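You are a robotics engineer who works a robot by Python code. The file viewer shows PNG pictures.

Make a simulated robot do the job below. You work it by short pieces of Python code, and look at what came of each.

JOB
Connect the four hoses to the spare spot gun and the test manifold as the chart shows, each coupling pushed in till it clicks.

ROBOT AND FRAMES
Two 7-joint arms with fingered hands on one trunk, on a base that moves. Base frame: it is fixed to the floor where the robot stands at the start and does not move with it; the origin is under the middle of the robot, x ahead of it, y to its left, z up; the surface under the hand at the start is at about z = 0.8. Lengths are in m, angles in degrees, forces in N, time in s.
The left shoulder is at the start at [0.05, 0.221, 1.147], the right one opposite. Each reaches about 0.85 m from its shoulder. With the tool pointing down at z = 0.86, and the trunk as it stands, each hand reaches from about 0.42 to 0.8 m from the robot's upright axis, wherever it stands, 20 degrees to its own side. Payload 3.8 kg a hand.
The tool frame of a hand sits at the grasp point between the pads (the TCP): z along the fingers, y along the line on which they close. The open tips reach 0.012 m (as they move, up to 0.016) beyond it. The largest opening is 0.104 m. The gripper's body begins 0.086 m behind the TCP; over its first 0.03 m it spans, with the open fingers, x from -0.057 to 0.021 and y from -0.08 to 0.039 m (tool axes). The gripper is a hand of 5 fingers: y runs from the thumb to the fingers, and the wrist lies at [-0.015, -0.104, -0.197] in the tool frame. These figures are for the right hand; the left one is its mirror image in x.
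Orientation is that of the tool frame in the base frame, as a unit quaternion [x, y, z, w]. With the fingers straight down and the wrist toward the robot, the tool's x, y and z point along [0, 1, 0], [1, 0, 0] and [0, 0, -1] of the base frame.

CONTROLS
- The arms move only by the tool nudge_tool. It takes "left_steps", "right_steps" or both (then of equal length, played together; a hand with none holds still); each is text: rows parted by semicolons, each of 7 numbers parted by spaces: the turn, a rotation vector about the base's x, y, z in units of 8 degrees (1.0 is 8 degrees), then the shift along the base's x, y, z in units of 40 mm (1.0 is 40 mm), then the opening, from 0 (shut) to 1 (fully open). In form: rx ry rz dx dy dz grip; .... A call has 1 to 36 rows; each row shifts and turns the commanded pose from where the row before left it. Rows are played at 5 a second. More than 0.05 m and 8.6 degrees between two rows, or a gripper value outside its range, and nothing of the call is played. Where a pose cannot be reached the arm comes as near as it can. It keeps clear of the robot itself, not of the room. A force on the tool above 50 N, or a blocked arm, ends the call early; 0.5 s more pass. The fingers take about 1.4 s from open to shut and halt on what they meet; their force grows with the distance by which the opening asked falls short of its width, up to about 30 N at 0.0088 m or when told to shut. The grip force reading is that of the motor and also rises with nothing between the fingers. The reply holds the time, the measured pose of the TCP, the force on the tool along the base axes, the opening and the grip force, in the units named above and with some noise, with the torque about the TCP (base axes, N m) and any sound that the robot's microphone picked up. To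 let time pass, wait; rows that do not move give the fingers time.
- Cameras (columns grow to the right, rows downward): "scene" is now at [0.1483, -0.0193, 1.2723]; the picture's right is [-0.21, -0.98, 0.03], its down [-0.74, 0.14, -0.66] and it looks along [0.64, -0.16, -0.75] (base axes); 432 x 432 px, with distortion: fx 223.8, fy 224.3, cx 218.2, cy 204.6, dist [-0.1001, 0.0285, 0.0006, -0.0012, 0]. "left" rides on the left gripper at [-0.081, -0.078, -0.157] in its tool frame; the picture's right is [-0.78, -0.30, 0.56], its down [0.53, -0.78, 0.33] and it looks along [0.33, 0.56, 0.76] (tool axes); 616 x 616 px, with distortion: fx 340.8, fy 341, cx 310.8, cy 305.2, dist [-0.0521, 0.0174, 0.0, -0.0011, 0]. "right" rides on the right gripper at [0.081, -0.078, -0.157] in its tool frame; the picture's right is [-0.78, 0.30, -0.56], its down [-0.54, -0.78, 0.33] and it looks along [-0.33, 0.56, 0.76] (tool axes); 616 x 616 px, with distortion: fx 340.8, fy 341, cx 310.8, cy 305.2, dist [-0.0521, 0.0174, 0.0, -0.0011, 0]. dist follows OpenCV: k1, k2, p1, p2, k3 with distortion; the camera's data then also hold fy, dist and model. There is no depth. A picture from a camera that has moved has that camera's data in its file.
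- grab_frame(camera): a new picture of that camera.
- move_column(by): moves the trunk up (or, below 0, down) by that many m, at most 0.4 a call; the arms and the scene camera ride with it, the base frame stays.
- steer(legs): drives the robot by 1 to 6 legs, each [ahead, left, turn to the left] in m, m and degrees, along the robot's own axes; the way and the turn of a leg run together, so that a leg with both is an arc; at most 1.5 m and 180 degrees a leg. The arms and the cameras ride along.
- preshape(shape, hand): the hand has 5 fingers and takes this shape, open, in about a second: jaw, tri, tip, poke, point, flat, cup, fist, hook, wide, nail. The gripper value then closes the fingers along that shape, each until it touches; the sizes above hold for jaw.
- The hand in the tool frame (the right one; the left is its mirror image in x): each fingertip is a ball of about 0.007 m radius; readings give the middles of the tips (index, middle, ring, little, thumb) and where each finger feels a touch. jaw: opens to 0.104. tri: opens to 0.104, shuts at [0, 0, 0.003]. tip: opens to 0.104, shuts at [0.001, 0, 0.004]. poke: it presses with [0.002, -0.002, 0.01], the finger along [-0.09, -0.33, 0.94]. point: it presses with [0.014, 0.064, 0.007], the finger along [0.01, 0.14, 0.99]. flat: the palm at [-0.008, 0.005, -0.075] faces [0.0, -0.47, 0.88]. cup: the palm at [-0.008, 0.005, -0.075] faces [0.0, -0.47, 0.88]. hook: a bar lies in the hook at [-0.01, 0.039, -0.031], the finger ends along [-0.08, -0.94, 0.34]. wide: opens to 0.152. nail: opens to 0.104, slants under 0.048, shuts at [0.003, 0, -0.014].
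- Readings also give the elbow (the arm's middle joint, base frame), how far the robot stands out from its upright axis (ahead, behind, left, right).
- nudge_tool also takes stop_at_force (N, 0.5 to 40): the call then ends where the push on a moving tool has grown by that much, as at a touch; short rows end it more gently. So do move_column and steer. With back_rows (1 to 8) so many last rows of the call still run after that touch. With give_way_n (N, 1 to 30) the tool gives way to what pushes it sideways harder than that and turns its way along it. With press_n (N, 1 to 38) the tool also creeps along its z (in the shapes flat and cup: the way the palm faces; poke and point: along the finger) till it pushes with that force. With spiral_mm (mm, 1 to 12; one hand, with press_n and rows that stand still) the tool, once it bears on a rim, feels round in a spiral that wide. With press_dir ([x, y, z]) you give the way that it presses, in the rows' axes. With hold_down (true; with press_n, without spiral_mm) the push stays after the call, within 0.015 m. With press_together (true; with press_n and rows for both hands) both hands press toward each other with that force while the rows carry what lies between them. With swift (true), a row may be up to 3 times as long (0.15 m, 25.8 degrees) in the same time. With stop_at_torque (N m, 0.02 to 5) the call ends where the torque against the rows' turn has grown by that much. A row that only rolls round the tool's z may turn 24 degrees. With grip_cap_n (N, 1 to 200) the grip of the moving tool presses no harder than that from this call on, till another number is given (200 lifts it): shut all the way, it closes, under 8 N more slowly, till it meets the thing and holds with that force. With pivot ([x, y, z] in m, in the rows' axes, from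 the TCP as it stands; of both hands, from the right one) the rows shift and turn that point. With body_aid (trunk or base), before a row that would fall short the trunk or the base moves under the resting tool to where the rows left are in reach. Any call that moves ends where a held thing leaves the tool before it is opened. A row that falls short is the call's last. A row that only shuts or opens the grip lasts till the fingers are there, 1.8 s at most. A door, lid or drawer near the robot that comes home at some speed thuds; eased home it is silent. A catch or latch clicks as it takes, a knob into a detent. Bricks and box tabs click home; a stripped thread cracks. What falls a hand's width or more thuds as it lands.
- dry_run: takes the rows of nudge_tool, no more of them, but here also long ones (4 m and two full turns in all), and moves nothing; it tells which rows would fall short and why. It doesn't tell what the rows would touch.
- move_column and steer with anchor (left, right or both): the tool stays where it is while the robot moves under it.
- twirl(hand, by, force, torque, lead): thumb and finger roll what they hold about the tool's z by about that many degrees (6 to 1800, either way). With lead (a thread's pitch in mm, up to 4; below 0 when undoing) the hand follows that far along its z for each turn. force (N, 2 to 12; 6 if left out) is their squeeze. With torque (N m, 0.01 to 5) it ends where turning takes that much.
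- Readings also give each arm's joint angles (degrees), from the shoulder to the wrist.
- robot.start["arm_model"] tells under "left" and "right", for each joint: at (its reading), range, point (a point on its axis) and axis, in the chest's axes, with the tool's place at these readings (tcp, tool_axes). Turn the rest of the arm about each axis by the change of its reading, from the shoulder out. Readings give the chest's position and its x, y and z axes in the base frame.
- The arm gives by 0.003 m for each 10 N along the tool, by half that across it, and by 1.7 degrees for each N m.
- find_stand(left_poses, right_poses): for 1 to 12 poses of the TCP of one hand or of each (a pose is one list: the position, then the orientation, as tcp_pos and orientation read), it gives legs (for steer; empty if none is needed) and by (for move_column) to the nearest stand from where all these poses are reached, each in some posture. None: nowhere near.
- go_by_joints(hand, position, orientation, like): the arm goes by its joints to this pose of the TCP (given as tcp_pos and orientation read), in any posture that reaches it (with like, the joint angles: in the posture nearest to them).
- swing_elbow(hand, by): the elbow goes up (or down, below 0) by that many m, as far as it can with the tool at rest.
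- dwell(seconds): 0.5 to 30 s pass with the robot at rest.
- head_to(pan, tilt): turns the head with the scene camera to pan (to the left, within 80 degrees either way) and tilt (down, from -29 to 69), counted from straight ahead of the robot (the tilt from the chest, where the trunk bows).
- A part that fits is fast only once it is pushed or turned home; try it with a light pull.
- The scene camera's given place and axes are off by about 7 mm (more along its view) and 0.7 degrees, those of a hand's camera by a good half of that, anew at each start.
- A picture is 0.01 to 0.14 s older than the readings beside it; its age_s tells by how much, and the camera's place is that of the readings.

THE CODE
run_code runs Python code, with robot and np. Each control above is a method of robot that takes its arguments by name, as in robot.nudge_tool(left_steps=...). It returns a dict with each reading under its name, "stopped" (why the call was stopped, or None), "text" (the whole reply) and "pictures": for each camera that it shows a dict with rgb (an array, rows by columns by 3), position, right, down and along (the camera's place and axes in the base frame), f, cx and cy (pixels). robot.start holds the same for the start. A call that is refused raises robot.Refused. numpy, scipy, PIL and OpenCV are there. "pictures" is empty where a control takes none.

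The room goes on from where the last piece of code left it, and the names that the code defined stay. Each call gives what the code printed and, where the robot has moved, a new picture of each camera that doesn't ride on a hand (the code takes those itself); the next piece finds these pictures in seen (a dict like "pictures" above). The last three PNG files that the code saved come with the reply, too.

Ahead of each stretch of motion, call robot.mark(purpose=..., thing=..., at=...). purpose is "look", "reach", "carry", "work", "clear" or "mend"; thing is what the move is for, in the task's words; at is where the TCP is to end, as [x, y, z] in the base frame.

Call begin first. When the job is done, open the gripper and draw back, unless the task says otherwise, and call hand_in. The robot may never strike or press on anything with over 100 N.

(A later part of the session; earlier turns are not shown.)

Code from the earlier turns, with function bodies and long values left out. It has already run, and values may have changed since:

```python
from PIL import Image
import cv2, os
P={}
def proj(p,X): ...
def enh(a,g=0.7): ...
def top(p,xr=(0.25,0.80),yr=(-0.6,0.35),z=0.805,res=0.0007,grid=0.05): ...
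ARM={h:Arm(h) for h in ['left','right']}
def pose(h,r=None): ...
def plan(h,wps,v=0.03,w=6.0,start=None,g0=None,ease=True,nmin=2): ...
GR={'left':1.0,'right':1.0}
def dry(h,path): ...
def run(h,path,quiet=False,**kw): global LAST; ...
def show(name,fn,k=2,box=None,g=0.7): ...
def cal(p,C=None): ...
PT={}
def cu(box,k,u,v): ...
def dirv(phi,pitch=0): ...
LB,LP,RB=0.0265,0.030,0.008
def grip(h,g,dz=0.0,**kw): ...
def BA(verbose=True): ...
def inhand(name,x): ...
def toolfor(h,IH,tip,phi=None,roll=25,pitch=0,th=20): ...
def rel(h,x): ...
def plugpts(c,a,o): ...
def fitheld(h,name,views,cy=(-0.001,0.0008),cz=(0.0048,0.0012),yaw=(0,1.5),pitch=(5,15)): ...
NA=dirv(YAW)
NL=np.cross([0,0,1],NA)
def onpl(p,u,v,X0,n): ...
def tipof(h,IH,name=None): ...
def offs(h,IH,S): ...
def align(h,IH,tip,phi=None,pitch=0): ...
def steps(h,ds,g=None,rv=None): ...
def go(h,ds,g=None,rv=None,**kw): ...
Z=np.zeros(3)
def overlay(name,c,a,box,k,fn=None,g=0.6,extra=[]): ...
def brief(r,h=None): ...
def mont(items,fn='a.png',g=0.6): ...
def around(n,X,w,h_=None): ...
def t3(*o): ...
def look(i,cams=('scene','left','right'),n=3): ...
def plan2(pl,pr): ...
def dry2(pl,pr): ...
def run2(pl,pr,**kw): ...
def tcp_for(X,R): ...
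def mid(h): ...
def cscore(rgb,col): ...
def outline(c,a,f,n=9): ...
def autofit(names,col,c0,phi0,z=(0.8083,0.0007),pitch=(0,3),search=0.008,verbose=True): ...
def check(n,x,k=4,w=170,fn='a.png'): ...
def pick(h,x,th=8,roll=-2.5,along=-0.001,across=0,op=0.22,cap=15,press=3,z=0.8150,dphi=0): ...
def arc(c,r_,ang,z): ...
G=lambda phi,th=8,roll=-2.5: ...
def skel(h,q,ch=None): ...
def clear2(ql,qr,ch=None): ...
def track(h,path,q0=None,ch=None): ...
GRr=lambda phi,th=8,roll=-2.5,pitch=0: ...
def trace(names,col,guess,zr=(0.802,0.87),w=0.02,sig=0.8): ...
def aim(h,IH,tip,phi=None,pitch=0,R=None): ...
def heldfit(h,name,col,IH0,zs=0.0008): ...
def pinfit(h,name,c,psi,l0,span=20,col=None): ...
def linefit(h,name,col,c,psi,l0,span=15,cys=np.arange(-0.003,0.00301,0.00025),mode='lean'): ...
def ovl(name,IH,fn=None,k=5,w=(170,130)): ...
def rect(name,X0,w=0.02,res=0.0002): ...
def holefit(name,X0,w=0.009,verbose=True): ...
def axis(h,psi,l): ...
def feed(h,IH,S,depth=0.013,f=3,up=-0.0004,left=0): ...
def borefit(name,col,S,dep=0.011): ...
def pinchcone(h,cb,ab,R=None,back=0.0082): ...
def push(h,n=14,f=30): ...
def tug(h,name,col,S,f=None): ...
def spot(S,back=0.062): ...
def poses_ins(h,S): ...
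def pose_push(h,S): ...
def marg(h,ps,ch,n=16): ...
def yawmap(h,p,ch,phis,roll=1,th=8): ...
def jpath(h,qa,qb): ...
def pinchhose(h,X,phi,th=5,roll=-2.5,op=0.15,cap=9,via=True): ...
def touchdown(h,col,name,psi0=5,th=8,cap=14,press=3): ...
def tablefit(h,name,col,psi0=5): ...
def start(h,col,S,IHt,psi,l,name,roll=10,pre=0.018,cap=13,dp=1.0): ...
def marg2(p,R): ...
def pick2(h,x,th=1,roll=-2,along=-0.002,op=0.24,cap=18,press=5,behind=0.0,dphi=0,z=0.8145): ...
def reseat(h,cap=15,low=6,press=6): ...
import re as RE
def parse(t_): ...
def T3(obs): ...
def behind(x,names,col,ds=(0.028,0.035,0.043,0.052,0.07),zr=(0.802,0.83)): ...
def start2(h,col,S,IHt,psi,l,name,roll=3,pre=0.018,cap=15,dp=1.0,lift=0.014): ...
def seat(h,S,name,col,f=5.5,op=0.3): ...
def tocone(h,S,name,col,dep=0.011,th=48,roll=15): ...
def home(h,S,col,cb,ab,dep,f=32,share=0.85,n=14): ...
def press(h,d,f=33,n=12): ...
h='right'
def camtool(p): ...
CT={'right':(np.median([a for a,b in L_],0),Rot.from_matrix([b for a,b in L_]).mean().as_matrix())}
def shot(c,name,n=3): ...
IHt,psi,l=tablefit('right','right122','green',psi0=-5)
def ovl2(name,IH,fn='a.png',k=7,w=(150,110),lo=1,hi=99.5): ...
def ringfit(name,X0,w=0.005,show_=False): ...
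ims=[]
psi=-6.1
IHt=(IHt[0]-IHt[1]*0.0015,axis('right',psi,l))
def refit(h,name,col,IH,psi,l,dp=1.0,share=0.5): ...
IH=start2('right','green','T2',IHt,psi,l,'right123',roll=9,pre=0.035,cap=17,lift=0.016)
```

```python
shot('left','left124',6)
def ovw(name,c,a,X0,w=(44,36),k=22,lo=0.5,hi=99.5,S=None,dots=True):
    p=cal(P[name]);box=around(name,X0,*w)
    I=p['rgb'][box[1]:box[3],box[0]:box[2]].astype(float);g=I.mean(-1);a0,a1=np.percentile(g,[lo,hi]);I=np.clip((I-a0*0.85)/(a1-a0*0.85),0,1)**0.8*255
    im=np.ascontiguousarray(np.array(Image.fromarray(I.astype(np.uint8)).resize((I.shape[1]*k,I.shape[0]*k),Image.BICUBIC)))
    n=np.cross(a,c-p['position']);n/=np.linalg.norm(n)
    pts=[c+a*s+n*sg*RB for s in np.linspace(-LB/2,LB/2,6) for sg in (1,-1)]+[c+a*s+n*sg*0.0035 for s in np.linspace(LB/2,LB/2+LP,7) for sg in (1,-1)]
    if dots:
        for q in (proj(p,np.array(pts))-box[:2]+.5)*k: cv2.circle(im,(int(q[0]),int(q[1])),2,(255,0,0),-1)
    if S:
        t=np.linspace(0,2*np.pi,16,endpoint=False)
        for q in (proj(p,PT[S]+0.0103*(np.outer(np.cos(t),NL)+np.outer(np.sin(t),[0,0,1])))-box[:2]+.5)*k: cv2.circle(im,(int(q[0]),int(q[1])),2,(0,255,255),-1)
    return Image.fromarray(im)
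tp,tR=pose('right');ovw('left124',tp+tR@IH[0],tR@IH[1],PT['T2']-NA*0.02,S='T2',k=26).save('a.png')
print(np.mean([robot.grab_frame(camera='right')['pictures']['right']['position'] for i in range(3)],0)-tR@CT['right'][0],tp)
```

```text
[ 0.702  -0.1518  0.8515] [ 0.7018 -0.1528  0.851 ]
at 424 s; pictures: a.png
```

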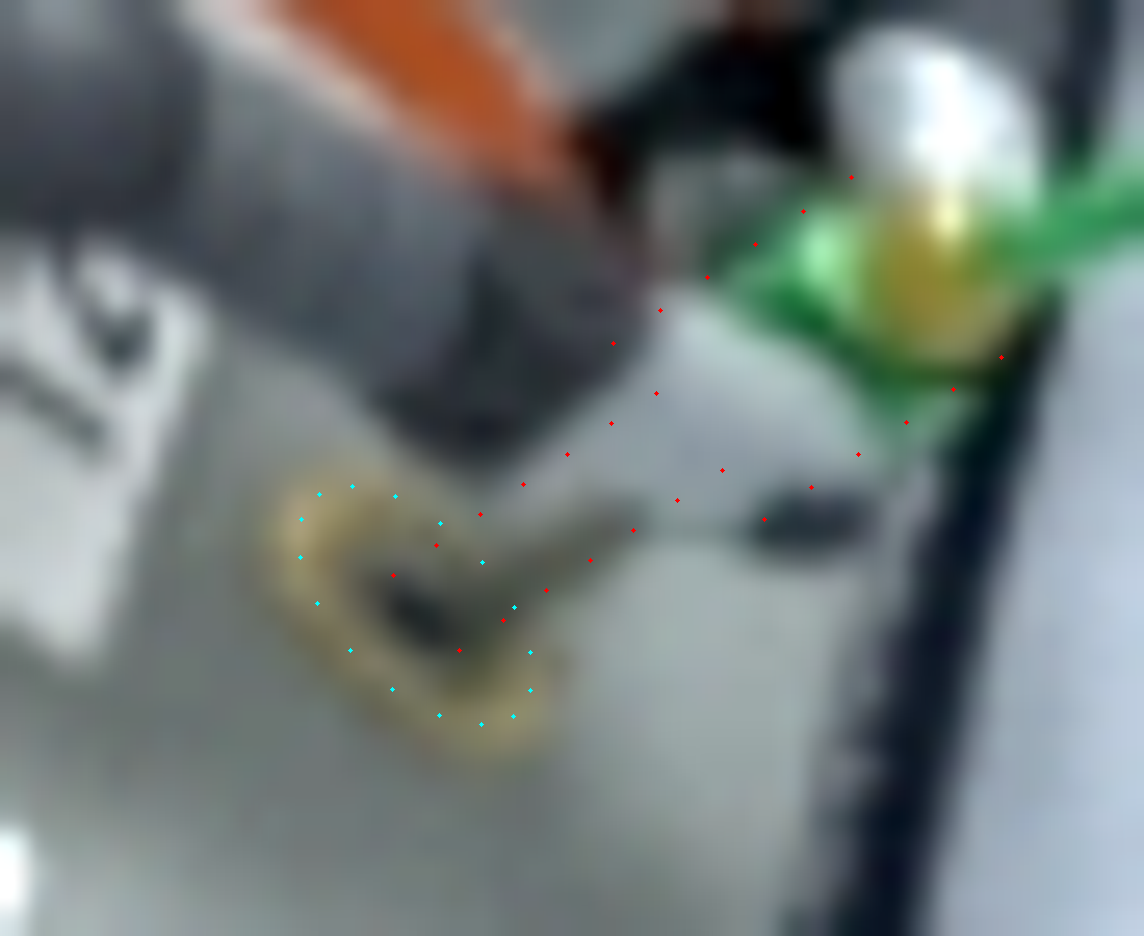

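```python
robot.mark(purpose='work',thing='green hose coupling into T2',at=(pose(h)[0]+NA*0.011).tolist())
p0=pose(h)[0]
r=robot.nudge_tool(right_steps=steps(h,[NA*0.001-NL*0.0008+[0,0,0.0002]]+[NA*0.003]*4,0),stop_at_force=4.5);brief(r,h);offs(h,IH,'T2');print(r['right_fingertips'])
shot('left','left125',3);tp,tR=pose('right');ovw('left125',tp+tR@IH[0],tR@IH[1],PT['T2']-NA*0.02,S='T2',k=22).save('a.png')
```

```text
t 424.7 stopped: stopped in row 3 (right hand): the force on the tool changed by as much as was asked; the commanded pose now lies on the row's line, as far along as the tool got base [0.0566, 0.0444, 24.9]
right [0.7024, -0.1531, 0.8507] [0.998, -0.034, 0.005, -0.062] F [-0.5, 0.7, 0.8] M [-0.01, -0.01, 0.0] open 0.0153 gf 17.2 q [71.7, 59.0, -68.3, 81.3, -123.4, 109.2, -44.0]
  > right_touch: [[0.008, 0.0089, 0.0025], [-0.0094, 0.0099, 0.0037], -, -, [-0.0015, -0.0064, 0.0024]]
  > right joints allow a turn about the tool's z of: [230.0, -120.0]
  > stopped in row 3 (right hand): the force on the tool changed by as much as was asked; the commanded pose now lies on the row's line, as far along as the tool got
  EXTRA {'stopped in row 3 (right hand)': "the force on the tool changed by as much as was asked; the commanded pose now lies on the row's line, as far along as the tool got"}
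tip vs socket: along 0.2 left 0.0 up -0.9  yaw 0.4 pitch 0.2
[[0.008, 0.0126, 0.0031], [-0.0087, 0.0139, 0.0025], [-0.025, -0.0044, -0.0652], [-0.0367, -0.0051, -0.0704], [-0.001, -0.0103, 0.0018]]
at 425 s; pictures: scene, a.png
```

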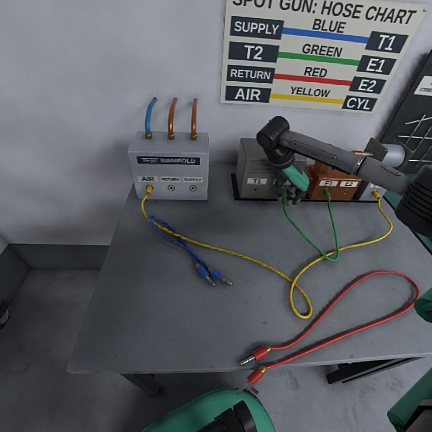

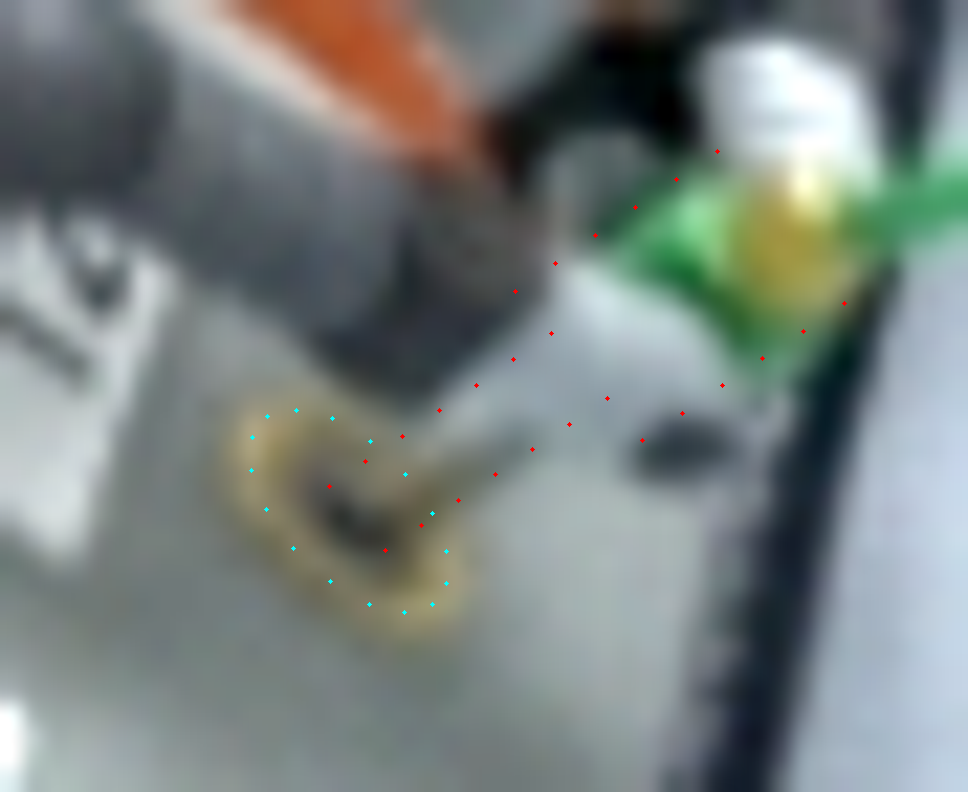

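```python
def retry(h,IH,S,left,up,f=4.5):
    r=robot.nudge_tool(**{h+'_steps':steps(h,[-NA*0.002+0.3*(NL*left+[0,0,up]),0.7*(NL*left+[0,0,up]),NA*0.001]+[NA*0.003]*4,0)},stop_at_force=f);brief(r,h);offs(h,IH,S);print(r[h+'_fingertips']);return r
r=retry(h,IH,'T2',0.0002,0.0018)
shot('left','left126',3);shot('right','right126',2);offs(h,IH,'T2');tp,tR=pose('right');ovw('left126',tp+tR@IH[0],tR@IH[1],PT['T2']-NA*0.02,S='T2',k=22).save('a.png');show('left126','b.png',k=4,box=(0,60,280,290))
```

```text
t 426.5 stopped: None base [0.0565, 0.0444, 24.9]
right [0.7118, -0.1538, 0.8526] [0.998, -0.034, 0.003, -0.061] F [-2.8, -0.6, -0.2] M [-0.03, -0.05, 0.05] open 0.0138 gf 17.3 q [72.8, 57.4, -68.5, 77.9, -124.1, 109.0, -45.9]
  > right_touch: [[0.0074, 0.0082, 0.0033], [-0.0079, 0.0103, 0.0038], -, -, [-0.001, -0.0077, 0.0015]]
  > right joints allow a turn about the tool's z of: [70.0, -120.0]
tip vs socket: along 9.6 left -1.0 up 0.8  yaw 0.4 pitch -0.1
[[0.008, 0.0126, 0.0031], [-0.0079, 0.0151, 0.0037], [-0.025, -0.0044, -0.0652], [-0.0367, -0.0051, -0.0704], [-0.0024, -0.0124, 0.0023]]
tip vs socket: along 9.9 left -1.0 up 1.7  yaw 0.4 pitch -0.1
at 427 s; pictures: scene, a.png, b.png
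```

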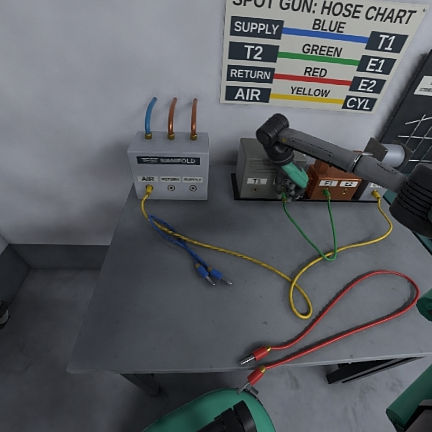

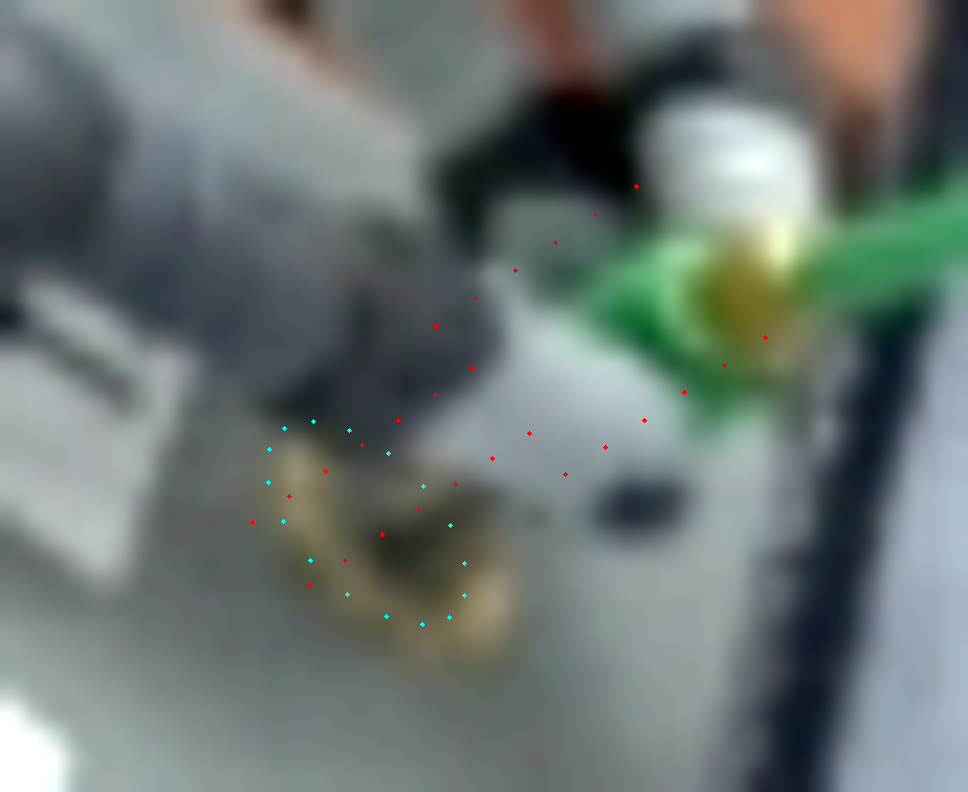

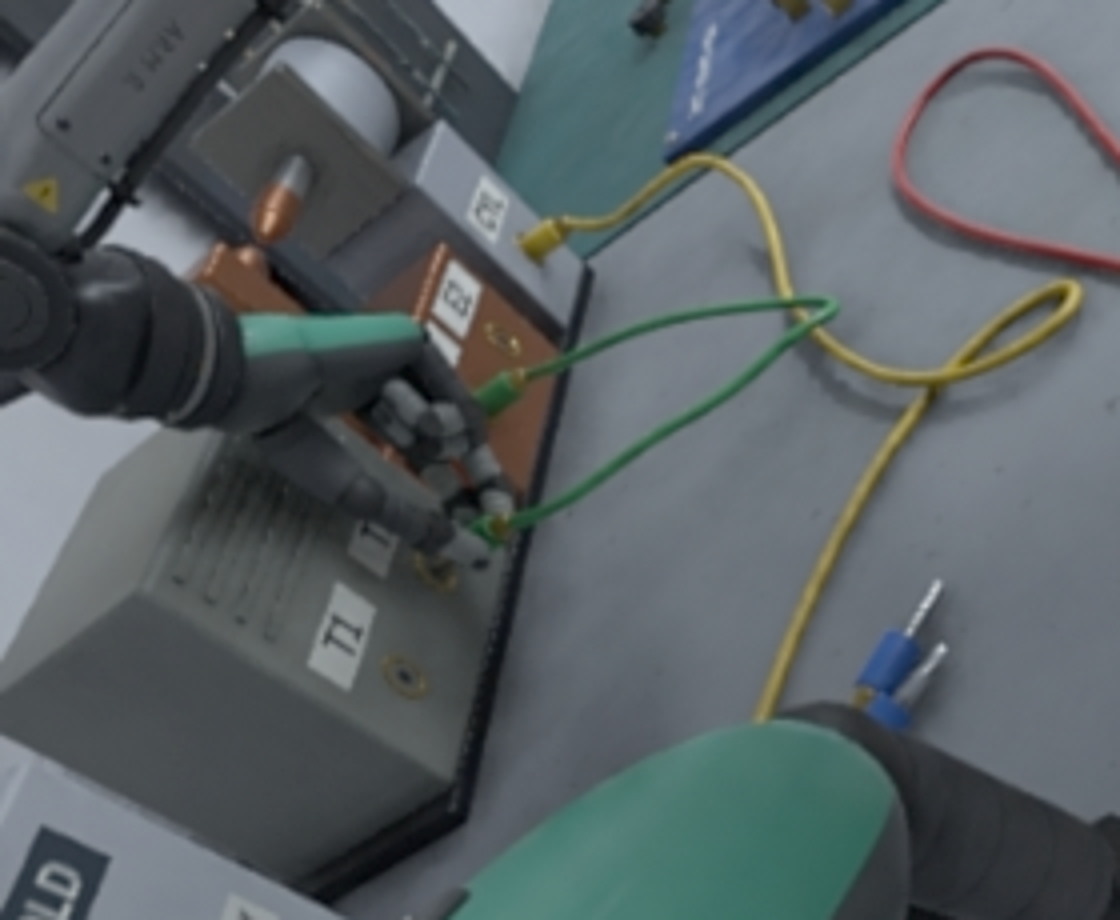

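```python
def seat(h,S,name,col,f=8,op=0.3):
    robot.mark(purpose='work',thing=col+' hose coupling into '+S,at=(pose(h)[0]+NA*0.003).tolist())
    p0=pose(h)[0]
    r=robot.nudge_tool(**{h+'_steps':steps(h,[NA*0.004]*4,0)+'; '+steps(h,[Z],op)},stop_at_force=f,back_rows=1);GR[h]=op;brief(r,h);print('adv %.1f'%((pose(h)[0]-p0)@NA*1e3))
    return r
r=seat('right','T2','right127','green',f=6.5)
cb,ab,dep=tocone('right','T2','right127','green')
shot('left','left127',3);ovw('left127',cb,ab,PT['T2']-NA*0.02,S='T2',k=18).save('b.png')
```

```text
t 427.9 stopped: stopped in row 5 (right hand): the force on the tool changed by as much as was asked; the commanded pose now lies on the row's line, as far along as the tool got base [0.0568, 0.0445, 24.9]
right [0.722, -0.1515, 0.8531] [0.998, -0.035, 0.0, -0.061] F [-0.6, -0.6, 0.4] M [0.04, -0.02, -0.02] open 0.0161 gf 0.1 q [73.8, 55.6, -68.8, 74.5, -124.8, 108.8, -47.6]
  > right_touch: [-, [-0.0093, 0.0094, 0.004], -, -, [-0.0017, -0.0056, 0.0021]]
  > right joints allow a turn about the tool's z of: [60.0, -120.0]
  > stopped in row 5 (right hand): the force on the tool changed by as much as was asked; the commanded pose now lies on the row's line, as far along as the tool got
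  EXTRA {'stopped in row 5 (right hand)': "the force on the tool changed by as much as was asked; the commanded pose now lies on the row's line, as far along as the tool got"}
adv 10.0
margins [6, 7, 10, 13, 17, 21, 22, 16, 12, 8]
t 430.4 stopped: None base [0.0565, 0.0444, 24.9]
right [0.6891, -0.1563, 0.8548] [0.906, -0.037, 0.402, -0.126] F [-0.1, -0.2, -0.8] M [0.02, 0.0, -0.02] open 0.0294 gf 0.1 q [55.7, 79.2, -71.8, 118.3, -155.2, 86.1, 4.8]
  > right joints allow a turn about the tool's z of: [300.0, -10.0]
  err mm [0.8 0.2 0.3] deg [-0.  -0.1 -0.1]
t 431.4 stopped: None base [0.0565, 0.0444, 24.9]
right [0.6893, -0.1565, 0.8543] [0.907, -0.036, 0.401, -0.126] F [-0.1, 0.4, -0.8] M [0.03, 0.06, 0.0] open 0.0945 gf 0.1 q [55.7, 79.1, -71.8, 118.1, -155.1, 86.1, 4.7]
bore T2: depth 20.2 mm yaw 1.4 pitch 1.5 score 17.6
at 431 s; pictures: scene, a.png, b.png
```

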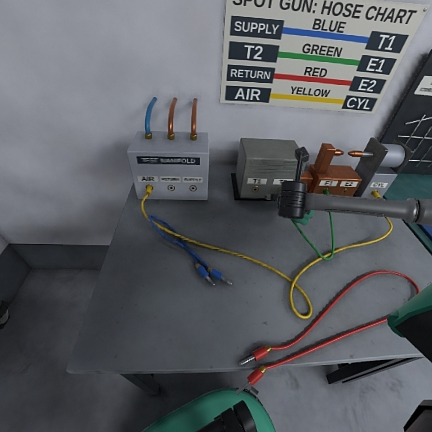

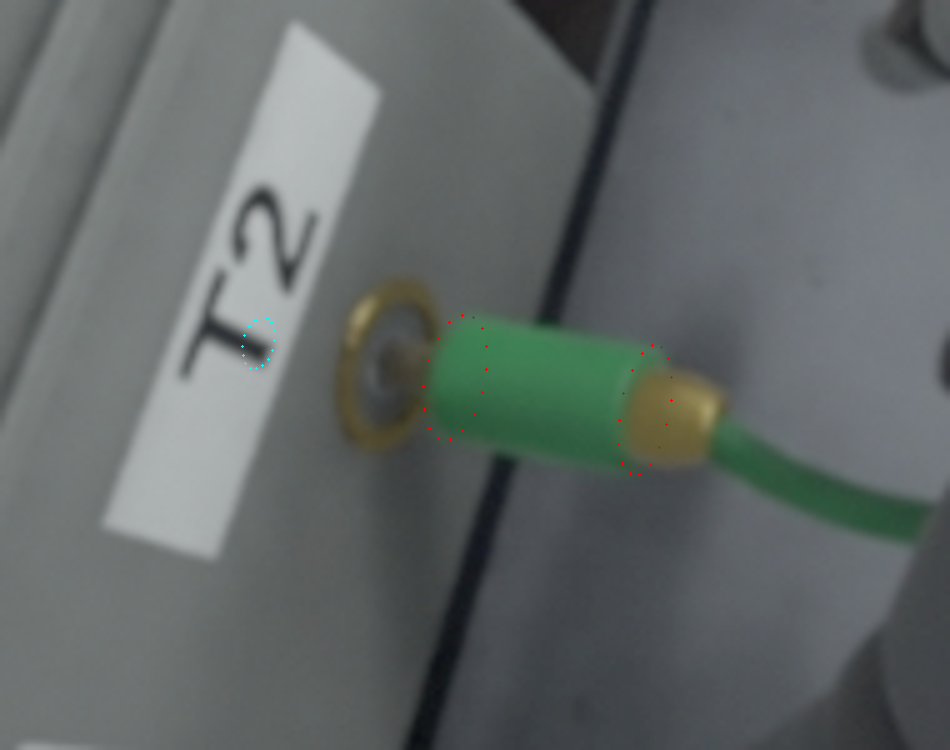

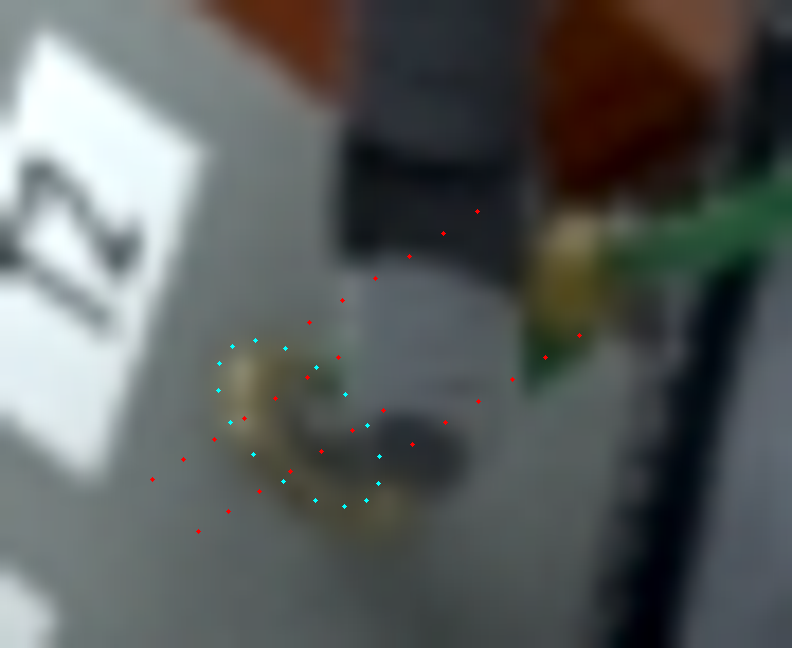

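```python
def home(h,S,col,cb,ab,dep,f=33,share=1.0,n=12,up=0.002):
    r=pinchcone(h,cb+[0,0,0.0003],ab,back=0.0075)
    X=cb-ab*(LB/2+0.0082);d=X-PT[S];d=-(d-NA*(d@NA))*share+[0,0,up];print('straighten',(d*1e3).round(1))
    robot.mark(purpose='work',thing=col+' hose coupling into '+S,at=(pose(h)[0]+NA*(0.033-dep)+d).tolist())
    return press(h,d,f,n)
r=home('right','T2','green',cb,ab,dep,f=32,n=11,up=0.0015)
shot('right','right128',1);cb2,ab2,d2=borefit('right128','green','T2',0.028);overlay('right128',cb2,ab2,around('right128',cb2+ab2*0.0,190,150),5,'a.png')
```

```text
err [ 0.6 -1.7 -0.1]
t 434.9 stopped: None base [0.0565, 0.0444, 24.9]
right [0.6994, -0.1569, 0.8503] [0.907, -0.038, 0.401, -0.125] F [-1.1, 0.4, 0.6] M [-0.01, 0.01, -0.05] open 0.0029 gf 20.0 q [55.7, 78.0, -71.7, 115.6, -155.3, 84.9, 3.9]
  > left_mean force: [0.14, 0.1, -0.35]
  > right_mean force: [-1.48, 0.4, 0.55]
  > right_touch: [[0.0014, 0.0027, 0.0047], -, -, -, [0.0009, -0.0074, 0.0044]]
  > right joints allow a turn about the tool's z of: [300.0, -10.0]
mid vs cone along -0.3 left 2.6 up 1.4 [0.0012, 0.0073, 0.004] [0.0002, -0.0123, 0.0032]
straighten [-0.   1.1  2.6]
t 437.6 stopped: None base [0.0564, 0.0444, 24.9]
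right [0.7154, -0.1568, 0.8529] [0.909, -0.041, 0.396, -0.122] F [-25.2, -1.6, 1.9] M [0.0, 0.11, -0.25] open 0.0005 gf 29.9 q [57.0, 75.4, -70.6, 111.1, -153.8, 84.6, 0.6]
  > left_mean force: [0.19, -0.01, 0.14]
  > right_mean force: [-21.48, -0.49, 1.98]
  > right_touch: [[0.001, 0.0062, 0.0046], -, -, -, [-0.0053, -0.0048, 0.0019]]
  > right joints allow a turn about the tool's z of: [300.0, -10.0]
  > heard: snap
  EXTRA {'heard': 'snap'}
advanced 16.0 mm heard snap [[0.001, 0.0078, 0.0035], [-0.0086, -0.0026, -0.0571], [-0.0249, -0.0051, -0.0667], [-0.0366, -0.0058, -0.0706], [-0.0069, -0.0089, 0.0024]]
bore T2: depth 30.8 mm yaw 2.5 pitch 3.0 score 16.0
at 438 s; pictures: scene, a.png
```

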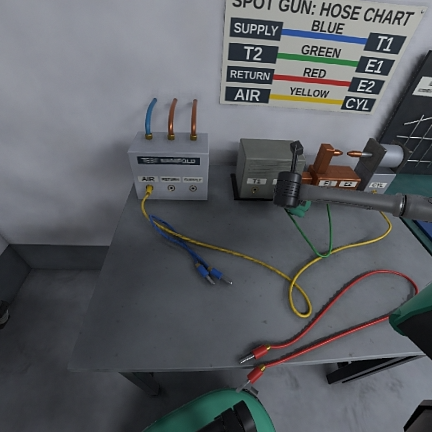

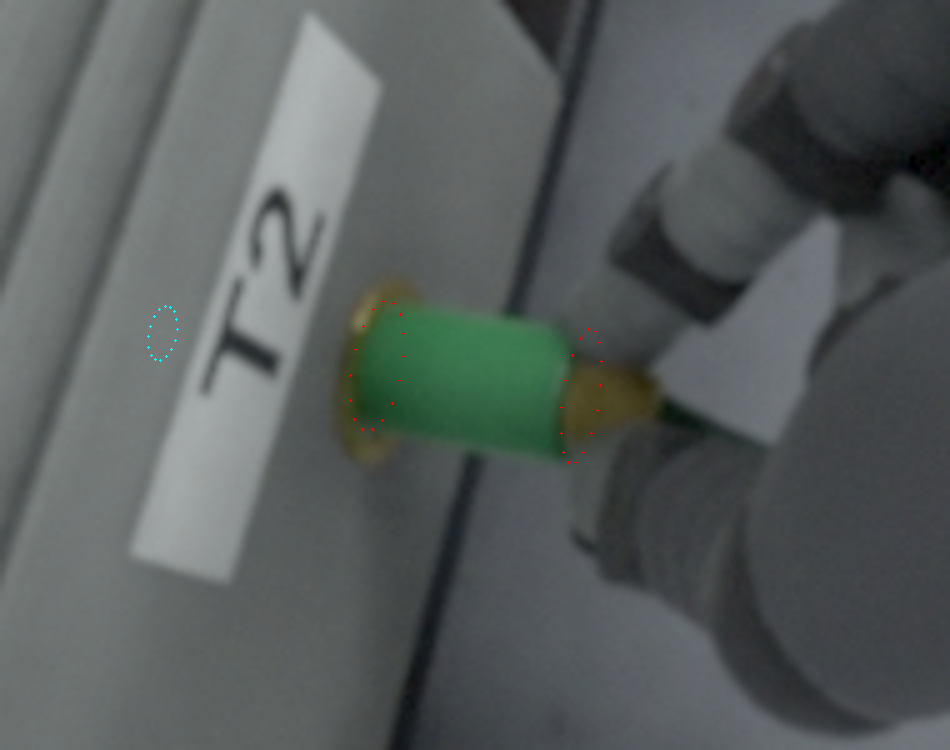

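```python
robot.mark(purpose='work',thing='green hose coupling in T2, light pull',at=(pose('right')[0]-NA*0.003).tolist())
tug('right','right129','green','T2',f=25)
look(129,('scene','left'),n=4)
top(cal(P['scene129']),xr=(0.25,0.8),yr=(-0.6,0.35),z=0.806).save('a.png')
X=np.array([0.59,0.16,0.81])
mont([('scene129',around('scene129',X,100),8),('right107',around('right107',X+[0.03,0.03,0],130),6)],'b.png')
print([n for n in P if int(RE.findall(r'\d+',n)[0])>=82 and n.startswith('left')])
show('left84','c.png',k=2)
```

```text
t 438.6 stopped: None base [0.0568, 0.0444, 24.9]
right [0.7128, -0.1557, 0.8534] [0.907, -0.038, 0.402, -0.123] F [6.3, 0.0, -0.4] M [0.0, -0.01, -0.09] open 0.0003 gf 30.0 q [56.2, 76.5, -70.6, 113.3, -154.9, 85.0, 2.1]
  > left_mean force: [0.27, -0.18, 0.03]
  > right_mean force: [6.53, -1.38, 0.26]
  > right_touch: [[0.0007, 0.0044, 0.005], -, -, -, [-0.0033, -0.005, 0.0034]]
  > right joints allow a turn about the tool's z of: [300.0, -10.0]
pull 6.5 N
t 439.3 stopped: None base [0.0564, 0.0444, 24.9]
right [0.7107, -0.1559, 0.8531] [0.907, -0.036, 0.4, -0.123] F [-0.5, -0.2, 1.0] M [0.0, 0.04, 0.01] open 0.0223 gf 0.0 q [56.2, 76.6, -70.6, 113.3, -154.7, 84.8, 1.9]
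  > right joints allow a turn about the tool's z of: [300.0, -10.0]
bore T2: depth 31.6 mm yaw 1.3 pitch 1.8 score 16.8
['left82', 'left83', 'left84', 'left87', 'left97', 'left103', 'left104', 'left105', 'left107', 'left108', 'left109', 'left110', 'left111', 'left112', 'left114', 'left116', 'left117', 'left123', 'left124', 'left125', 'left126', 'left127', 'left129']
at 439 s; pictures: scene, a.png, b.png, c.png
```

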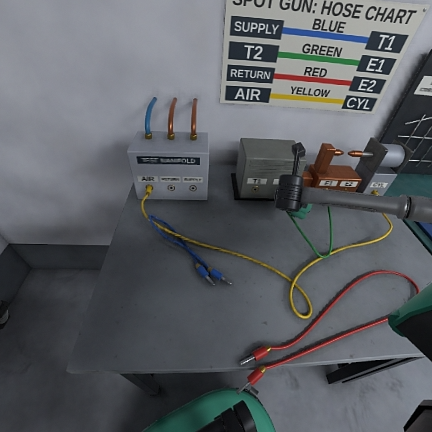

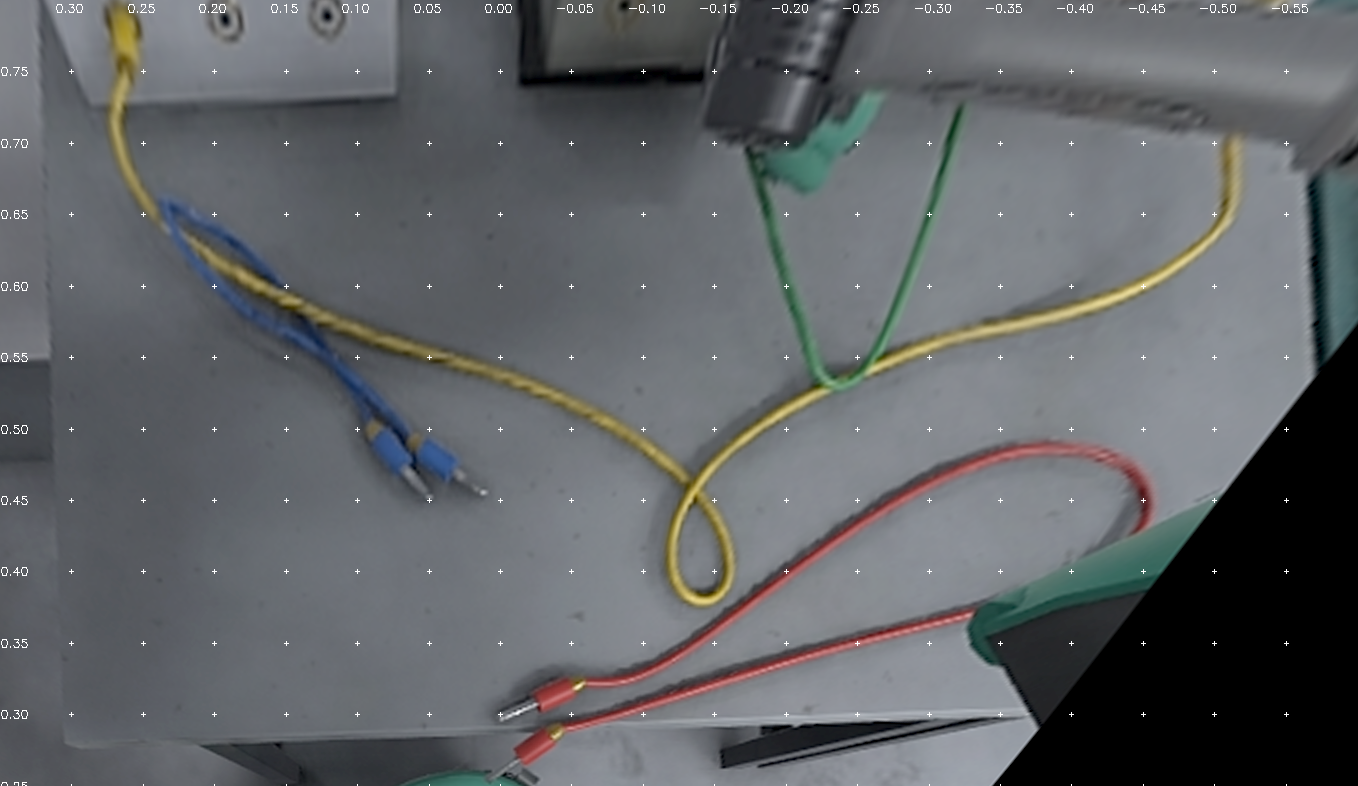

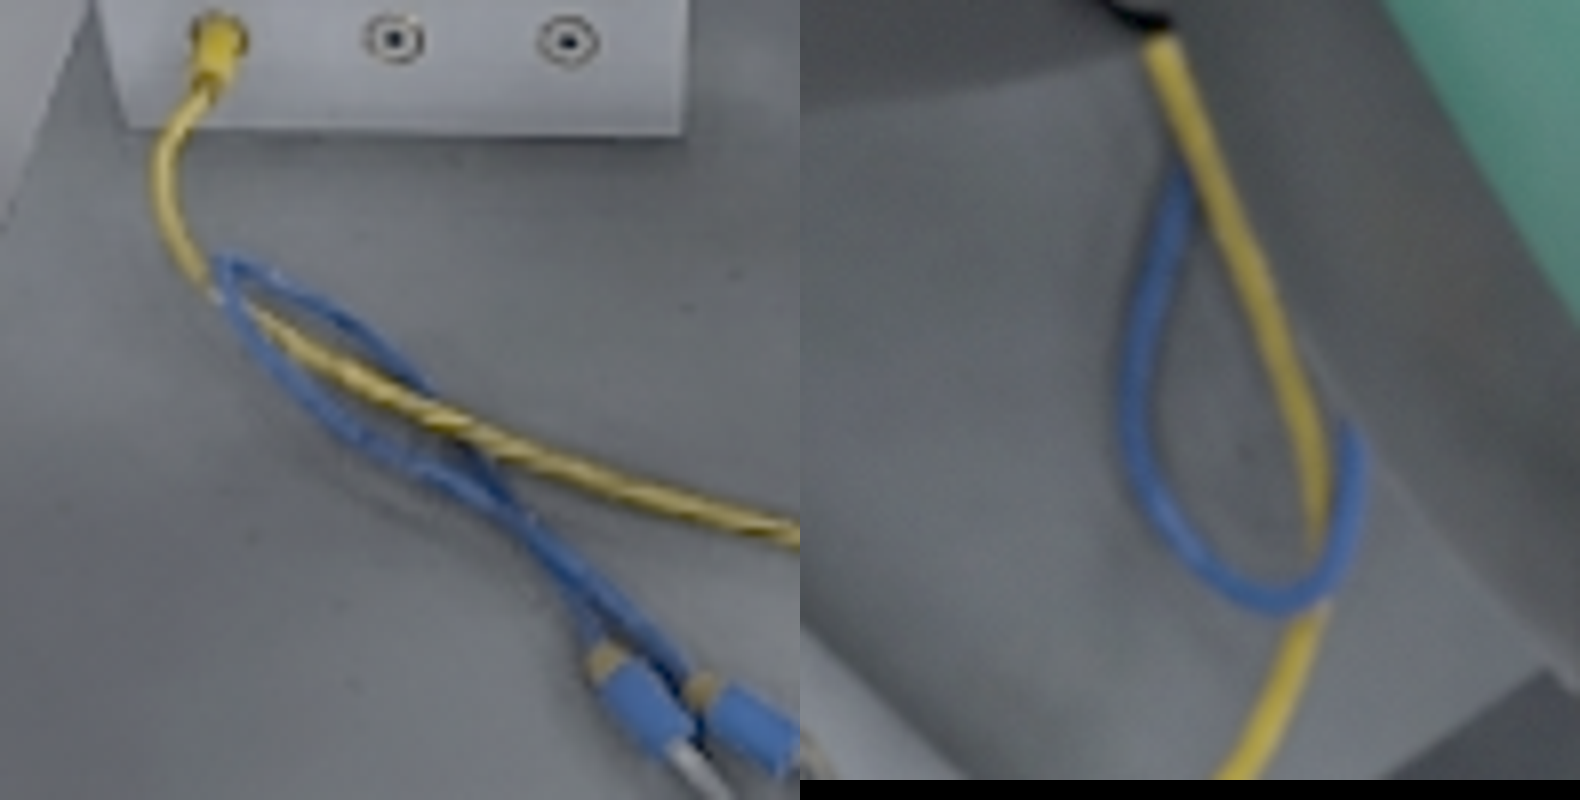

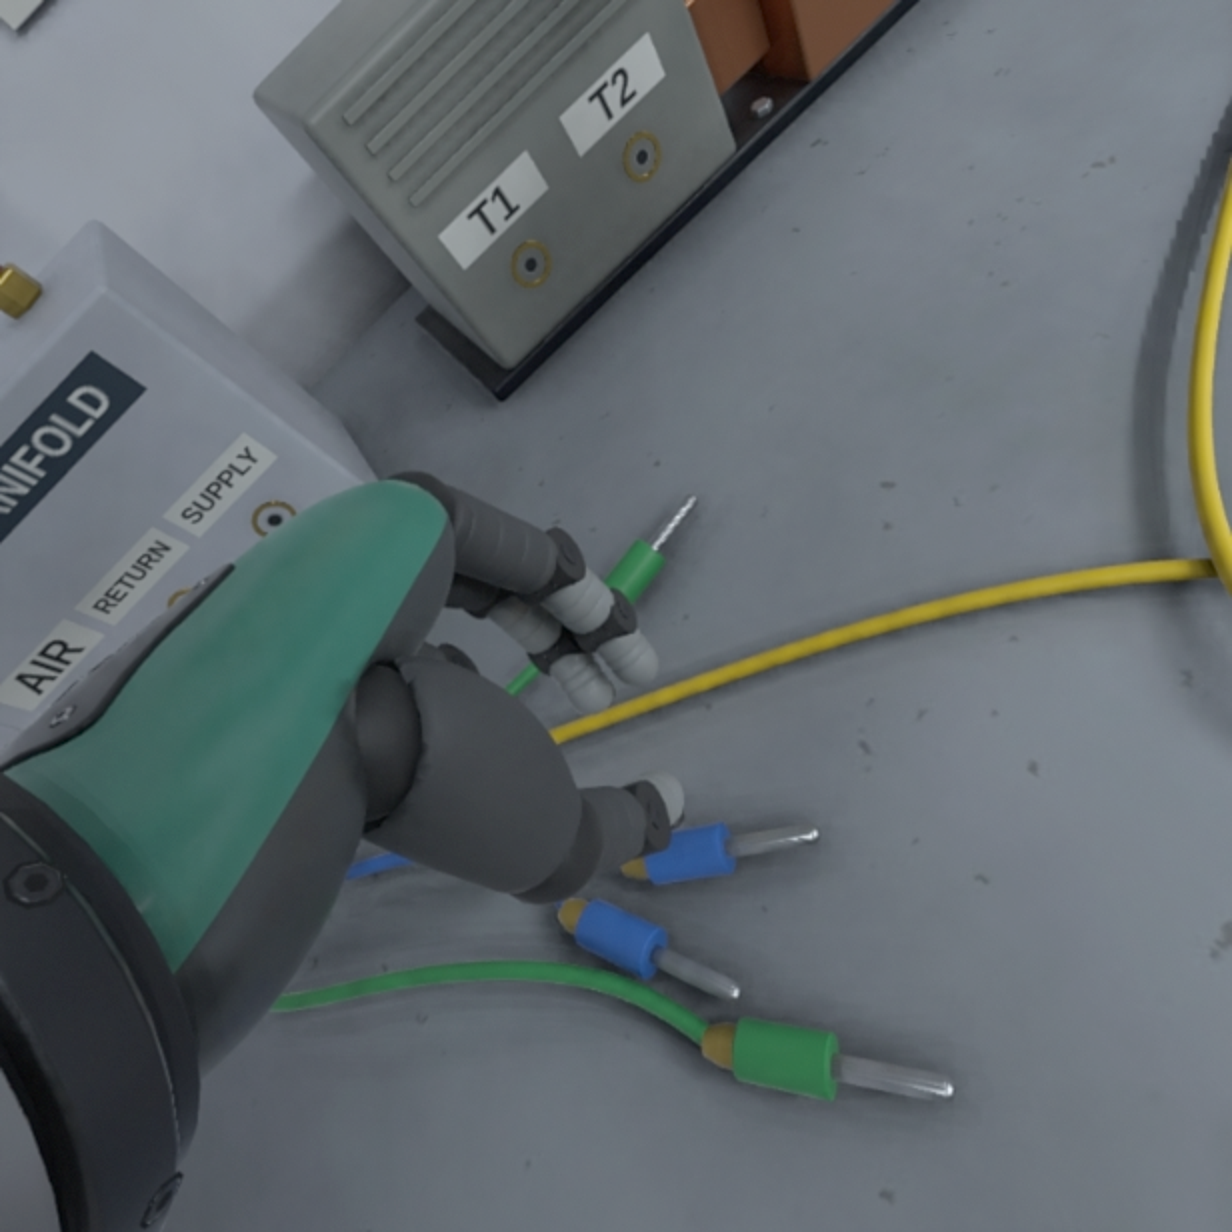

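```python
print('apex',T3([('scene129',(around('scene129',X,100)[0]*8+225),(around('scene129',X,100)[1]*8+265),8),('right107',around('right107',X+[0.03,0.03,0],130)[0]*6+1270-800,around('right107',X+[0.03,0.03,0],130)[1]*6+598,6)]))
Hb=trace(['scene129','right107'],'blue',[(0.62,0.215,-140),(0.605,0.205,-140),(0.59,0.195,-135)],w=0.025,zr=(0.80,0.86))
print('lower arm');Hc=trace(['scene129','right107'],'blue',[(0.64,0.20,-115),(0.625,0.18,-125),(0.605,0.16,-135)],w=0.012,zr=(0.80,0.86))
print('yellow');Hy=trace(['scene129','right107'],'yellow',[(0.68,0.25,-160),(0.65,0.235,-145),(0.625,0.21,-130),(0.605,0.18,-120),(0.585,0.14,-115),(0.565,0.08,-110)],w=0.02,zr=(0.80,0.86))
top(cal(P['scene129']),xr=(0.44,0.74),yr=(-0.02,0.30),z=0.82,res=0.0003).save('a.png')
```

```text
apex (array([0.6332, 0.2262, 0.8314]), array([1.3, 1.3]))
[0.6176 0.2179 0.8445] 0.85
[0.6059 0.2039 0.853 ] 0.74
[0.5955 0.1895 0.856 ] 0.78
lower arm
[0.6415 0.1993 0.802 ] 0.92
[0.6263 0.1791 0.8035] 0.8
[0.6061 0.1589 0.809 ] 0.73
yellow
[0.6797 0.2508 0.847 ] 0.89
[0.6433 0.2445 0.8355] 0.88
[0.6097 0.2229 0.8135] 0.48
[0.5967 0.1848 0.823 ] 0.85
[0.5814 0.1417 0.8125] 0.82
[0.5639 0.0804 0.8   ] 0.48
at 439 s; pictures: a.png
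```

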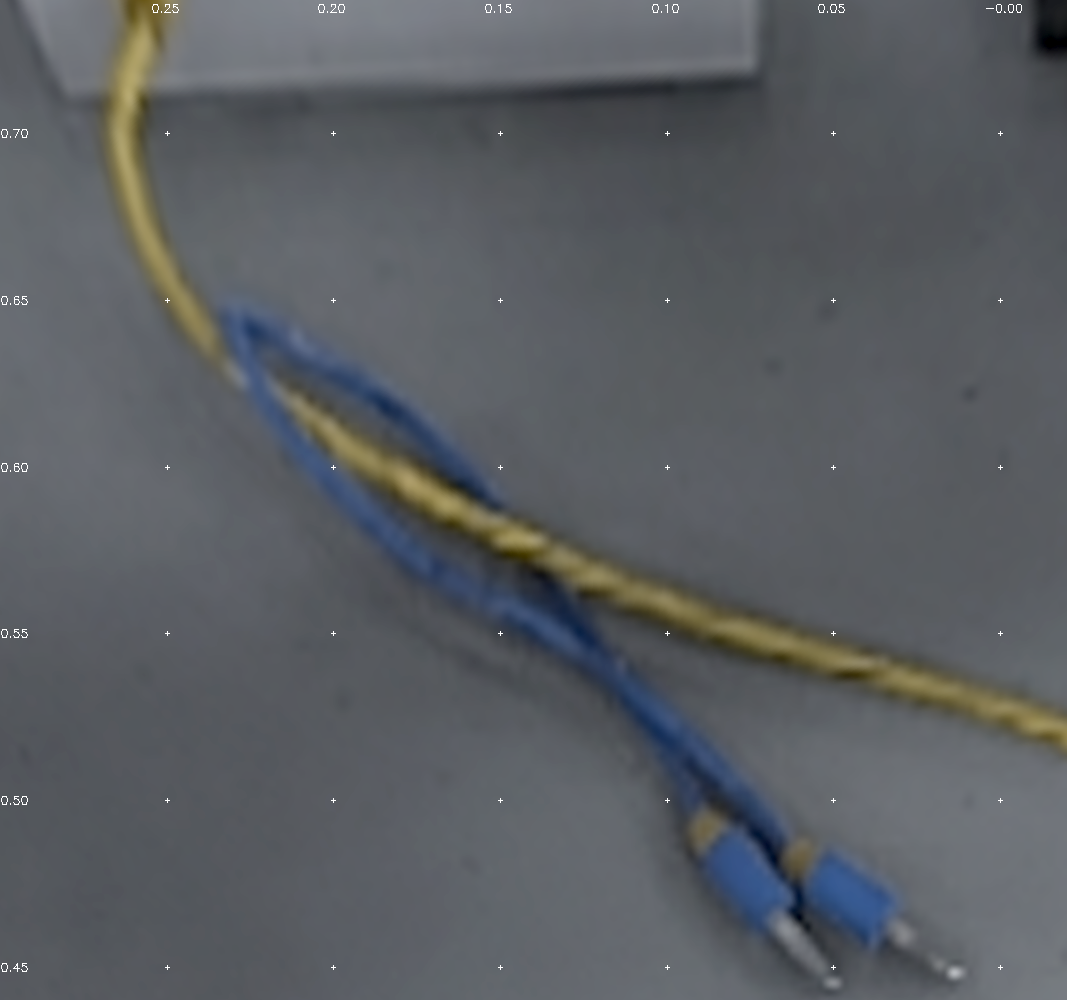

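```python
h='right'
robot.mark(purpose='clear',thing='green hose coupling in T2',at=[0.69,-0.145,0.885])
r=robot.preshape(shape='tri',hand=h);GR[h]=1;brief(r,h)
tp,tR=pose(h)
wp=[(tp+[-0.018,0.008,0.03],GRr(-2,42,16),0.7),(np.array([0.635,-0.03,0.905]),GRr(-50,16,16),0.3),(np.array([0.595,0.12,0.91]),GRr(-105,3,8),0.18),(np.array([0.586,0.184,0.885]),GRr(-132,0,0),0.18)]
pa=plan(h,wp,v=0.035,w=6.6)
tq=track(h,pa);print(len(pa),[int(ARM[h].margin(q[None])[0]) for q,e in tq],tq[-1][0].round())
r=dry(h,pa)
if 'every row' in r['text']:
    robot.mark(purpose='reach',thing='blue hose, next to its bend',at=[0.585,0.185,0.853])
    r=run(h,pa)
    look(130,n=3)
    show('scene130','a.png',k=2.5);show('right130','b.png',k=2)
```

```text
t 440.3 stopped: None base [0.0566, 0.0444, 24.9]
right [0.7108, -0.1558, 0.8529] [0.907, -0.036, 0.4, -0.123] F [1.0, -0.2, 0.2] M [-0.02, 0.02, -0.01] open 0.0927 gf 0.1 q [56.2, 76.7, -70.6, 113.4, -154.7, 84.7, 1.9]
26 [9, 13, 18, 19, 15, 10, 6, 2, 2, 2, 2, 2, 2, 2, 3, 5, 7, 9, 12, 15, 17, 20, 23, 25, 28, 30] [ 81.  30. -73.  67. -70.  85. 100.]
dry 25 rows: every row is in reach
right fingertips at the last pose, as now bent (base frame): [[0.536, 0.216, 0.882], [0.548, 0.23, 0.88], [0.607, 0.198, 0.94], [0.617, 0.205, 0.946], [0.63, 0.143, 0.883]]
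t 446.1 stopped: None base [0.0565, 0.0444, 24.9]
right [0.5878, 0.1831, 0.886] [-0.405, 0.914, -0.001, 0.0] F [-1.2, -1.5, 0.5] M [0.0, -0.02, -0.01] open 0.0181 gf 0.0 q [84.6, 31.2, -79.3, 66.8, -65.4, 82.2, 98.7]
  > right joints allow a turn about the tool's z of: [50.0, -280.0]
  err mm [ 1.8 -0.9  1. ] deg [-0.1 -0.  -0.2]
at 446 s; pictures: scene, a.png, b.png
```

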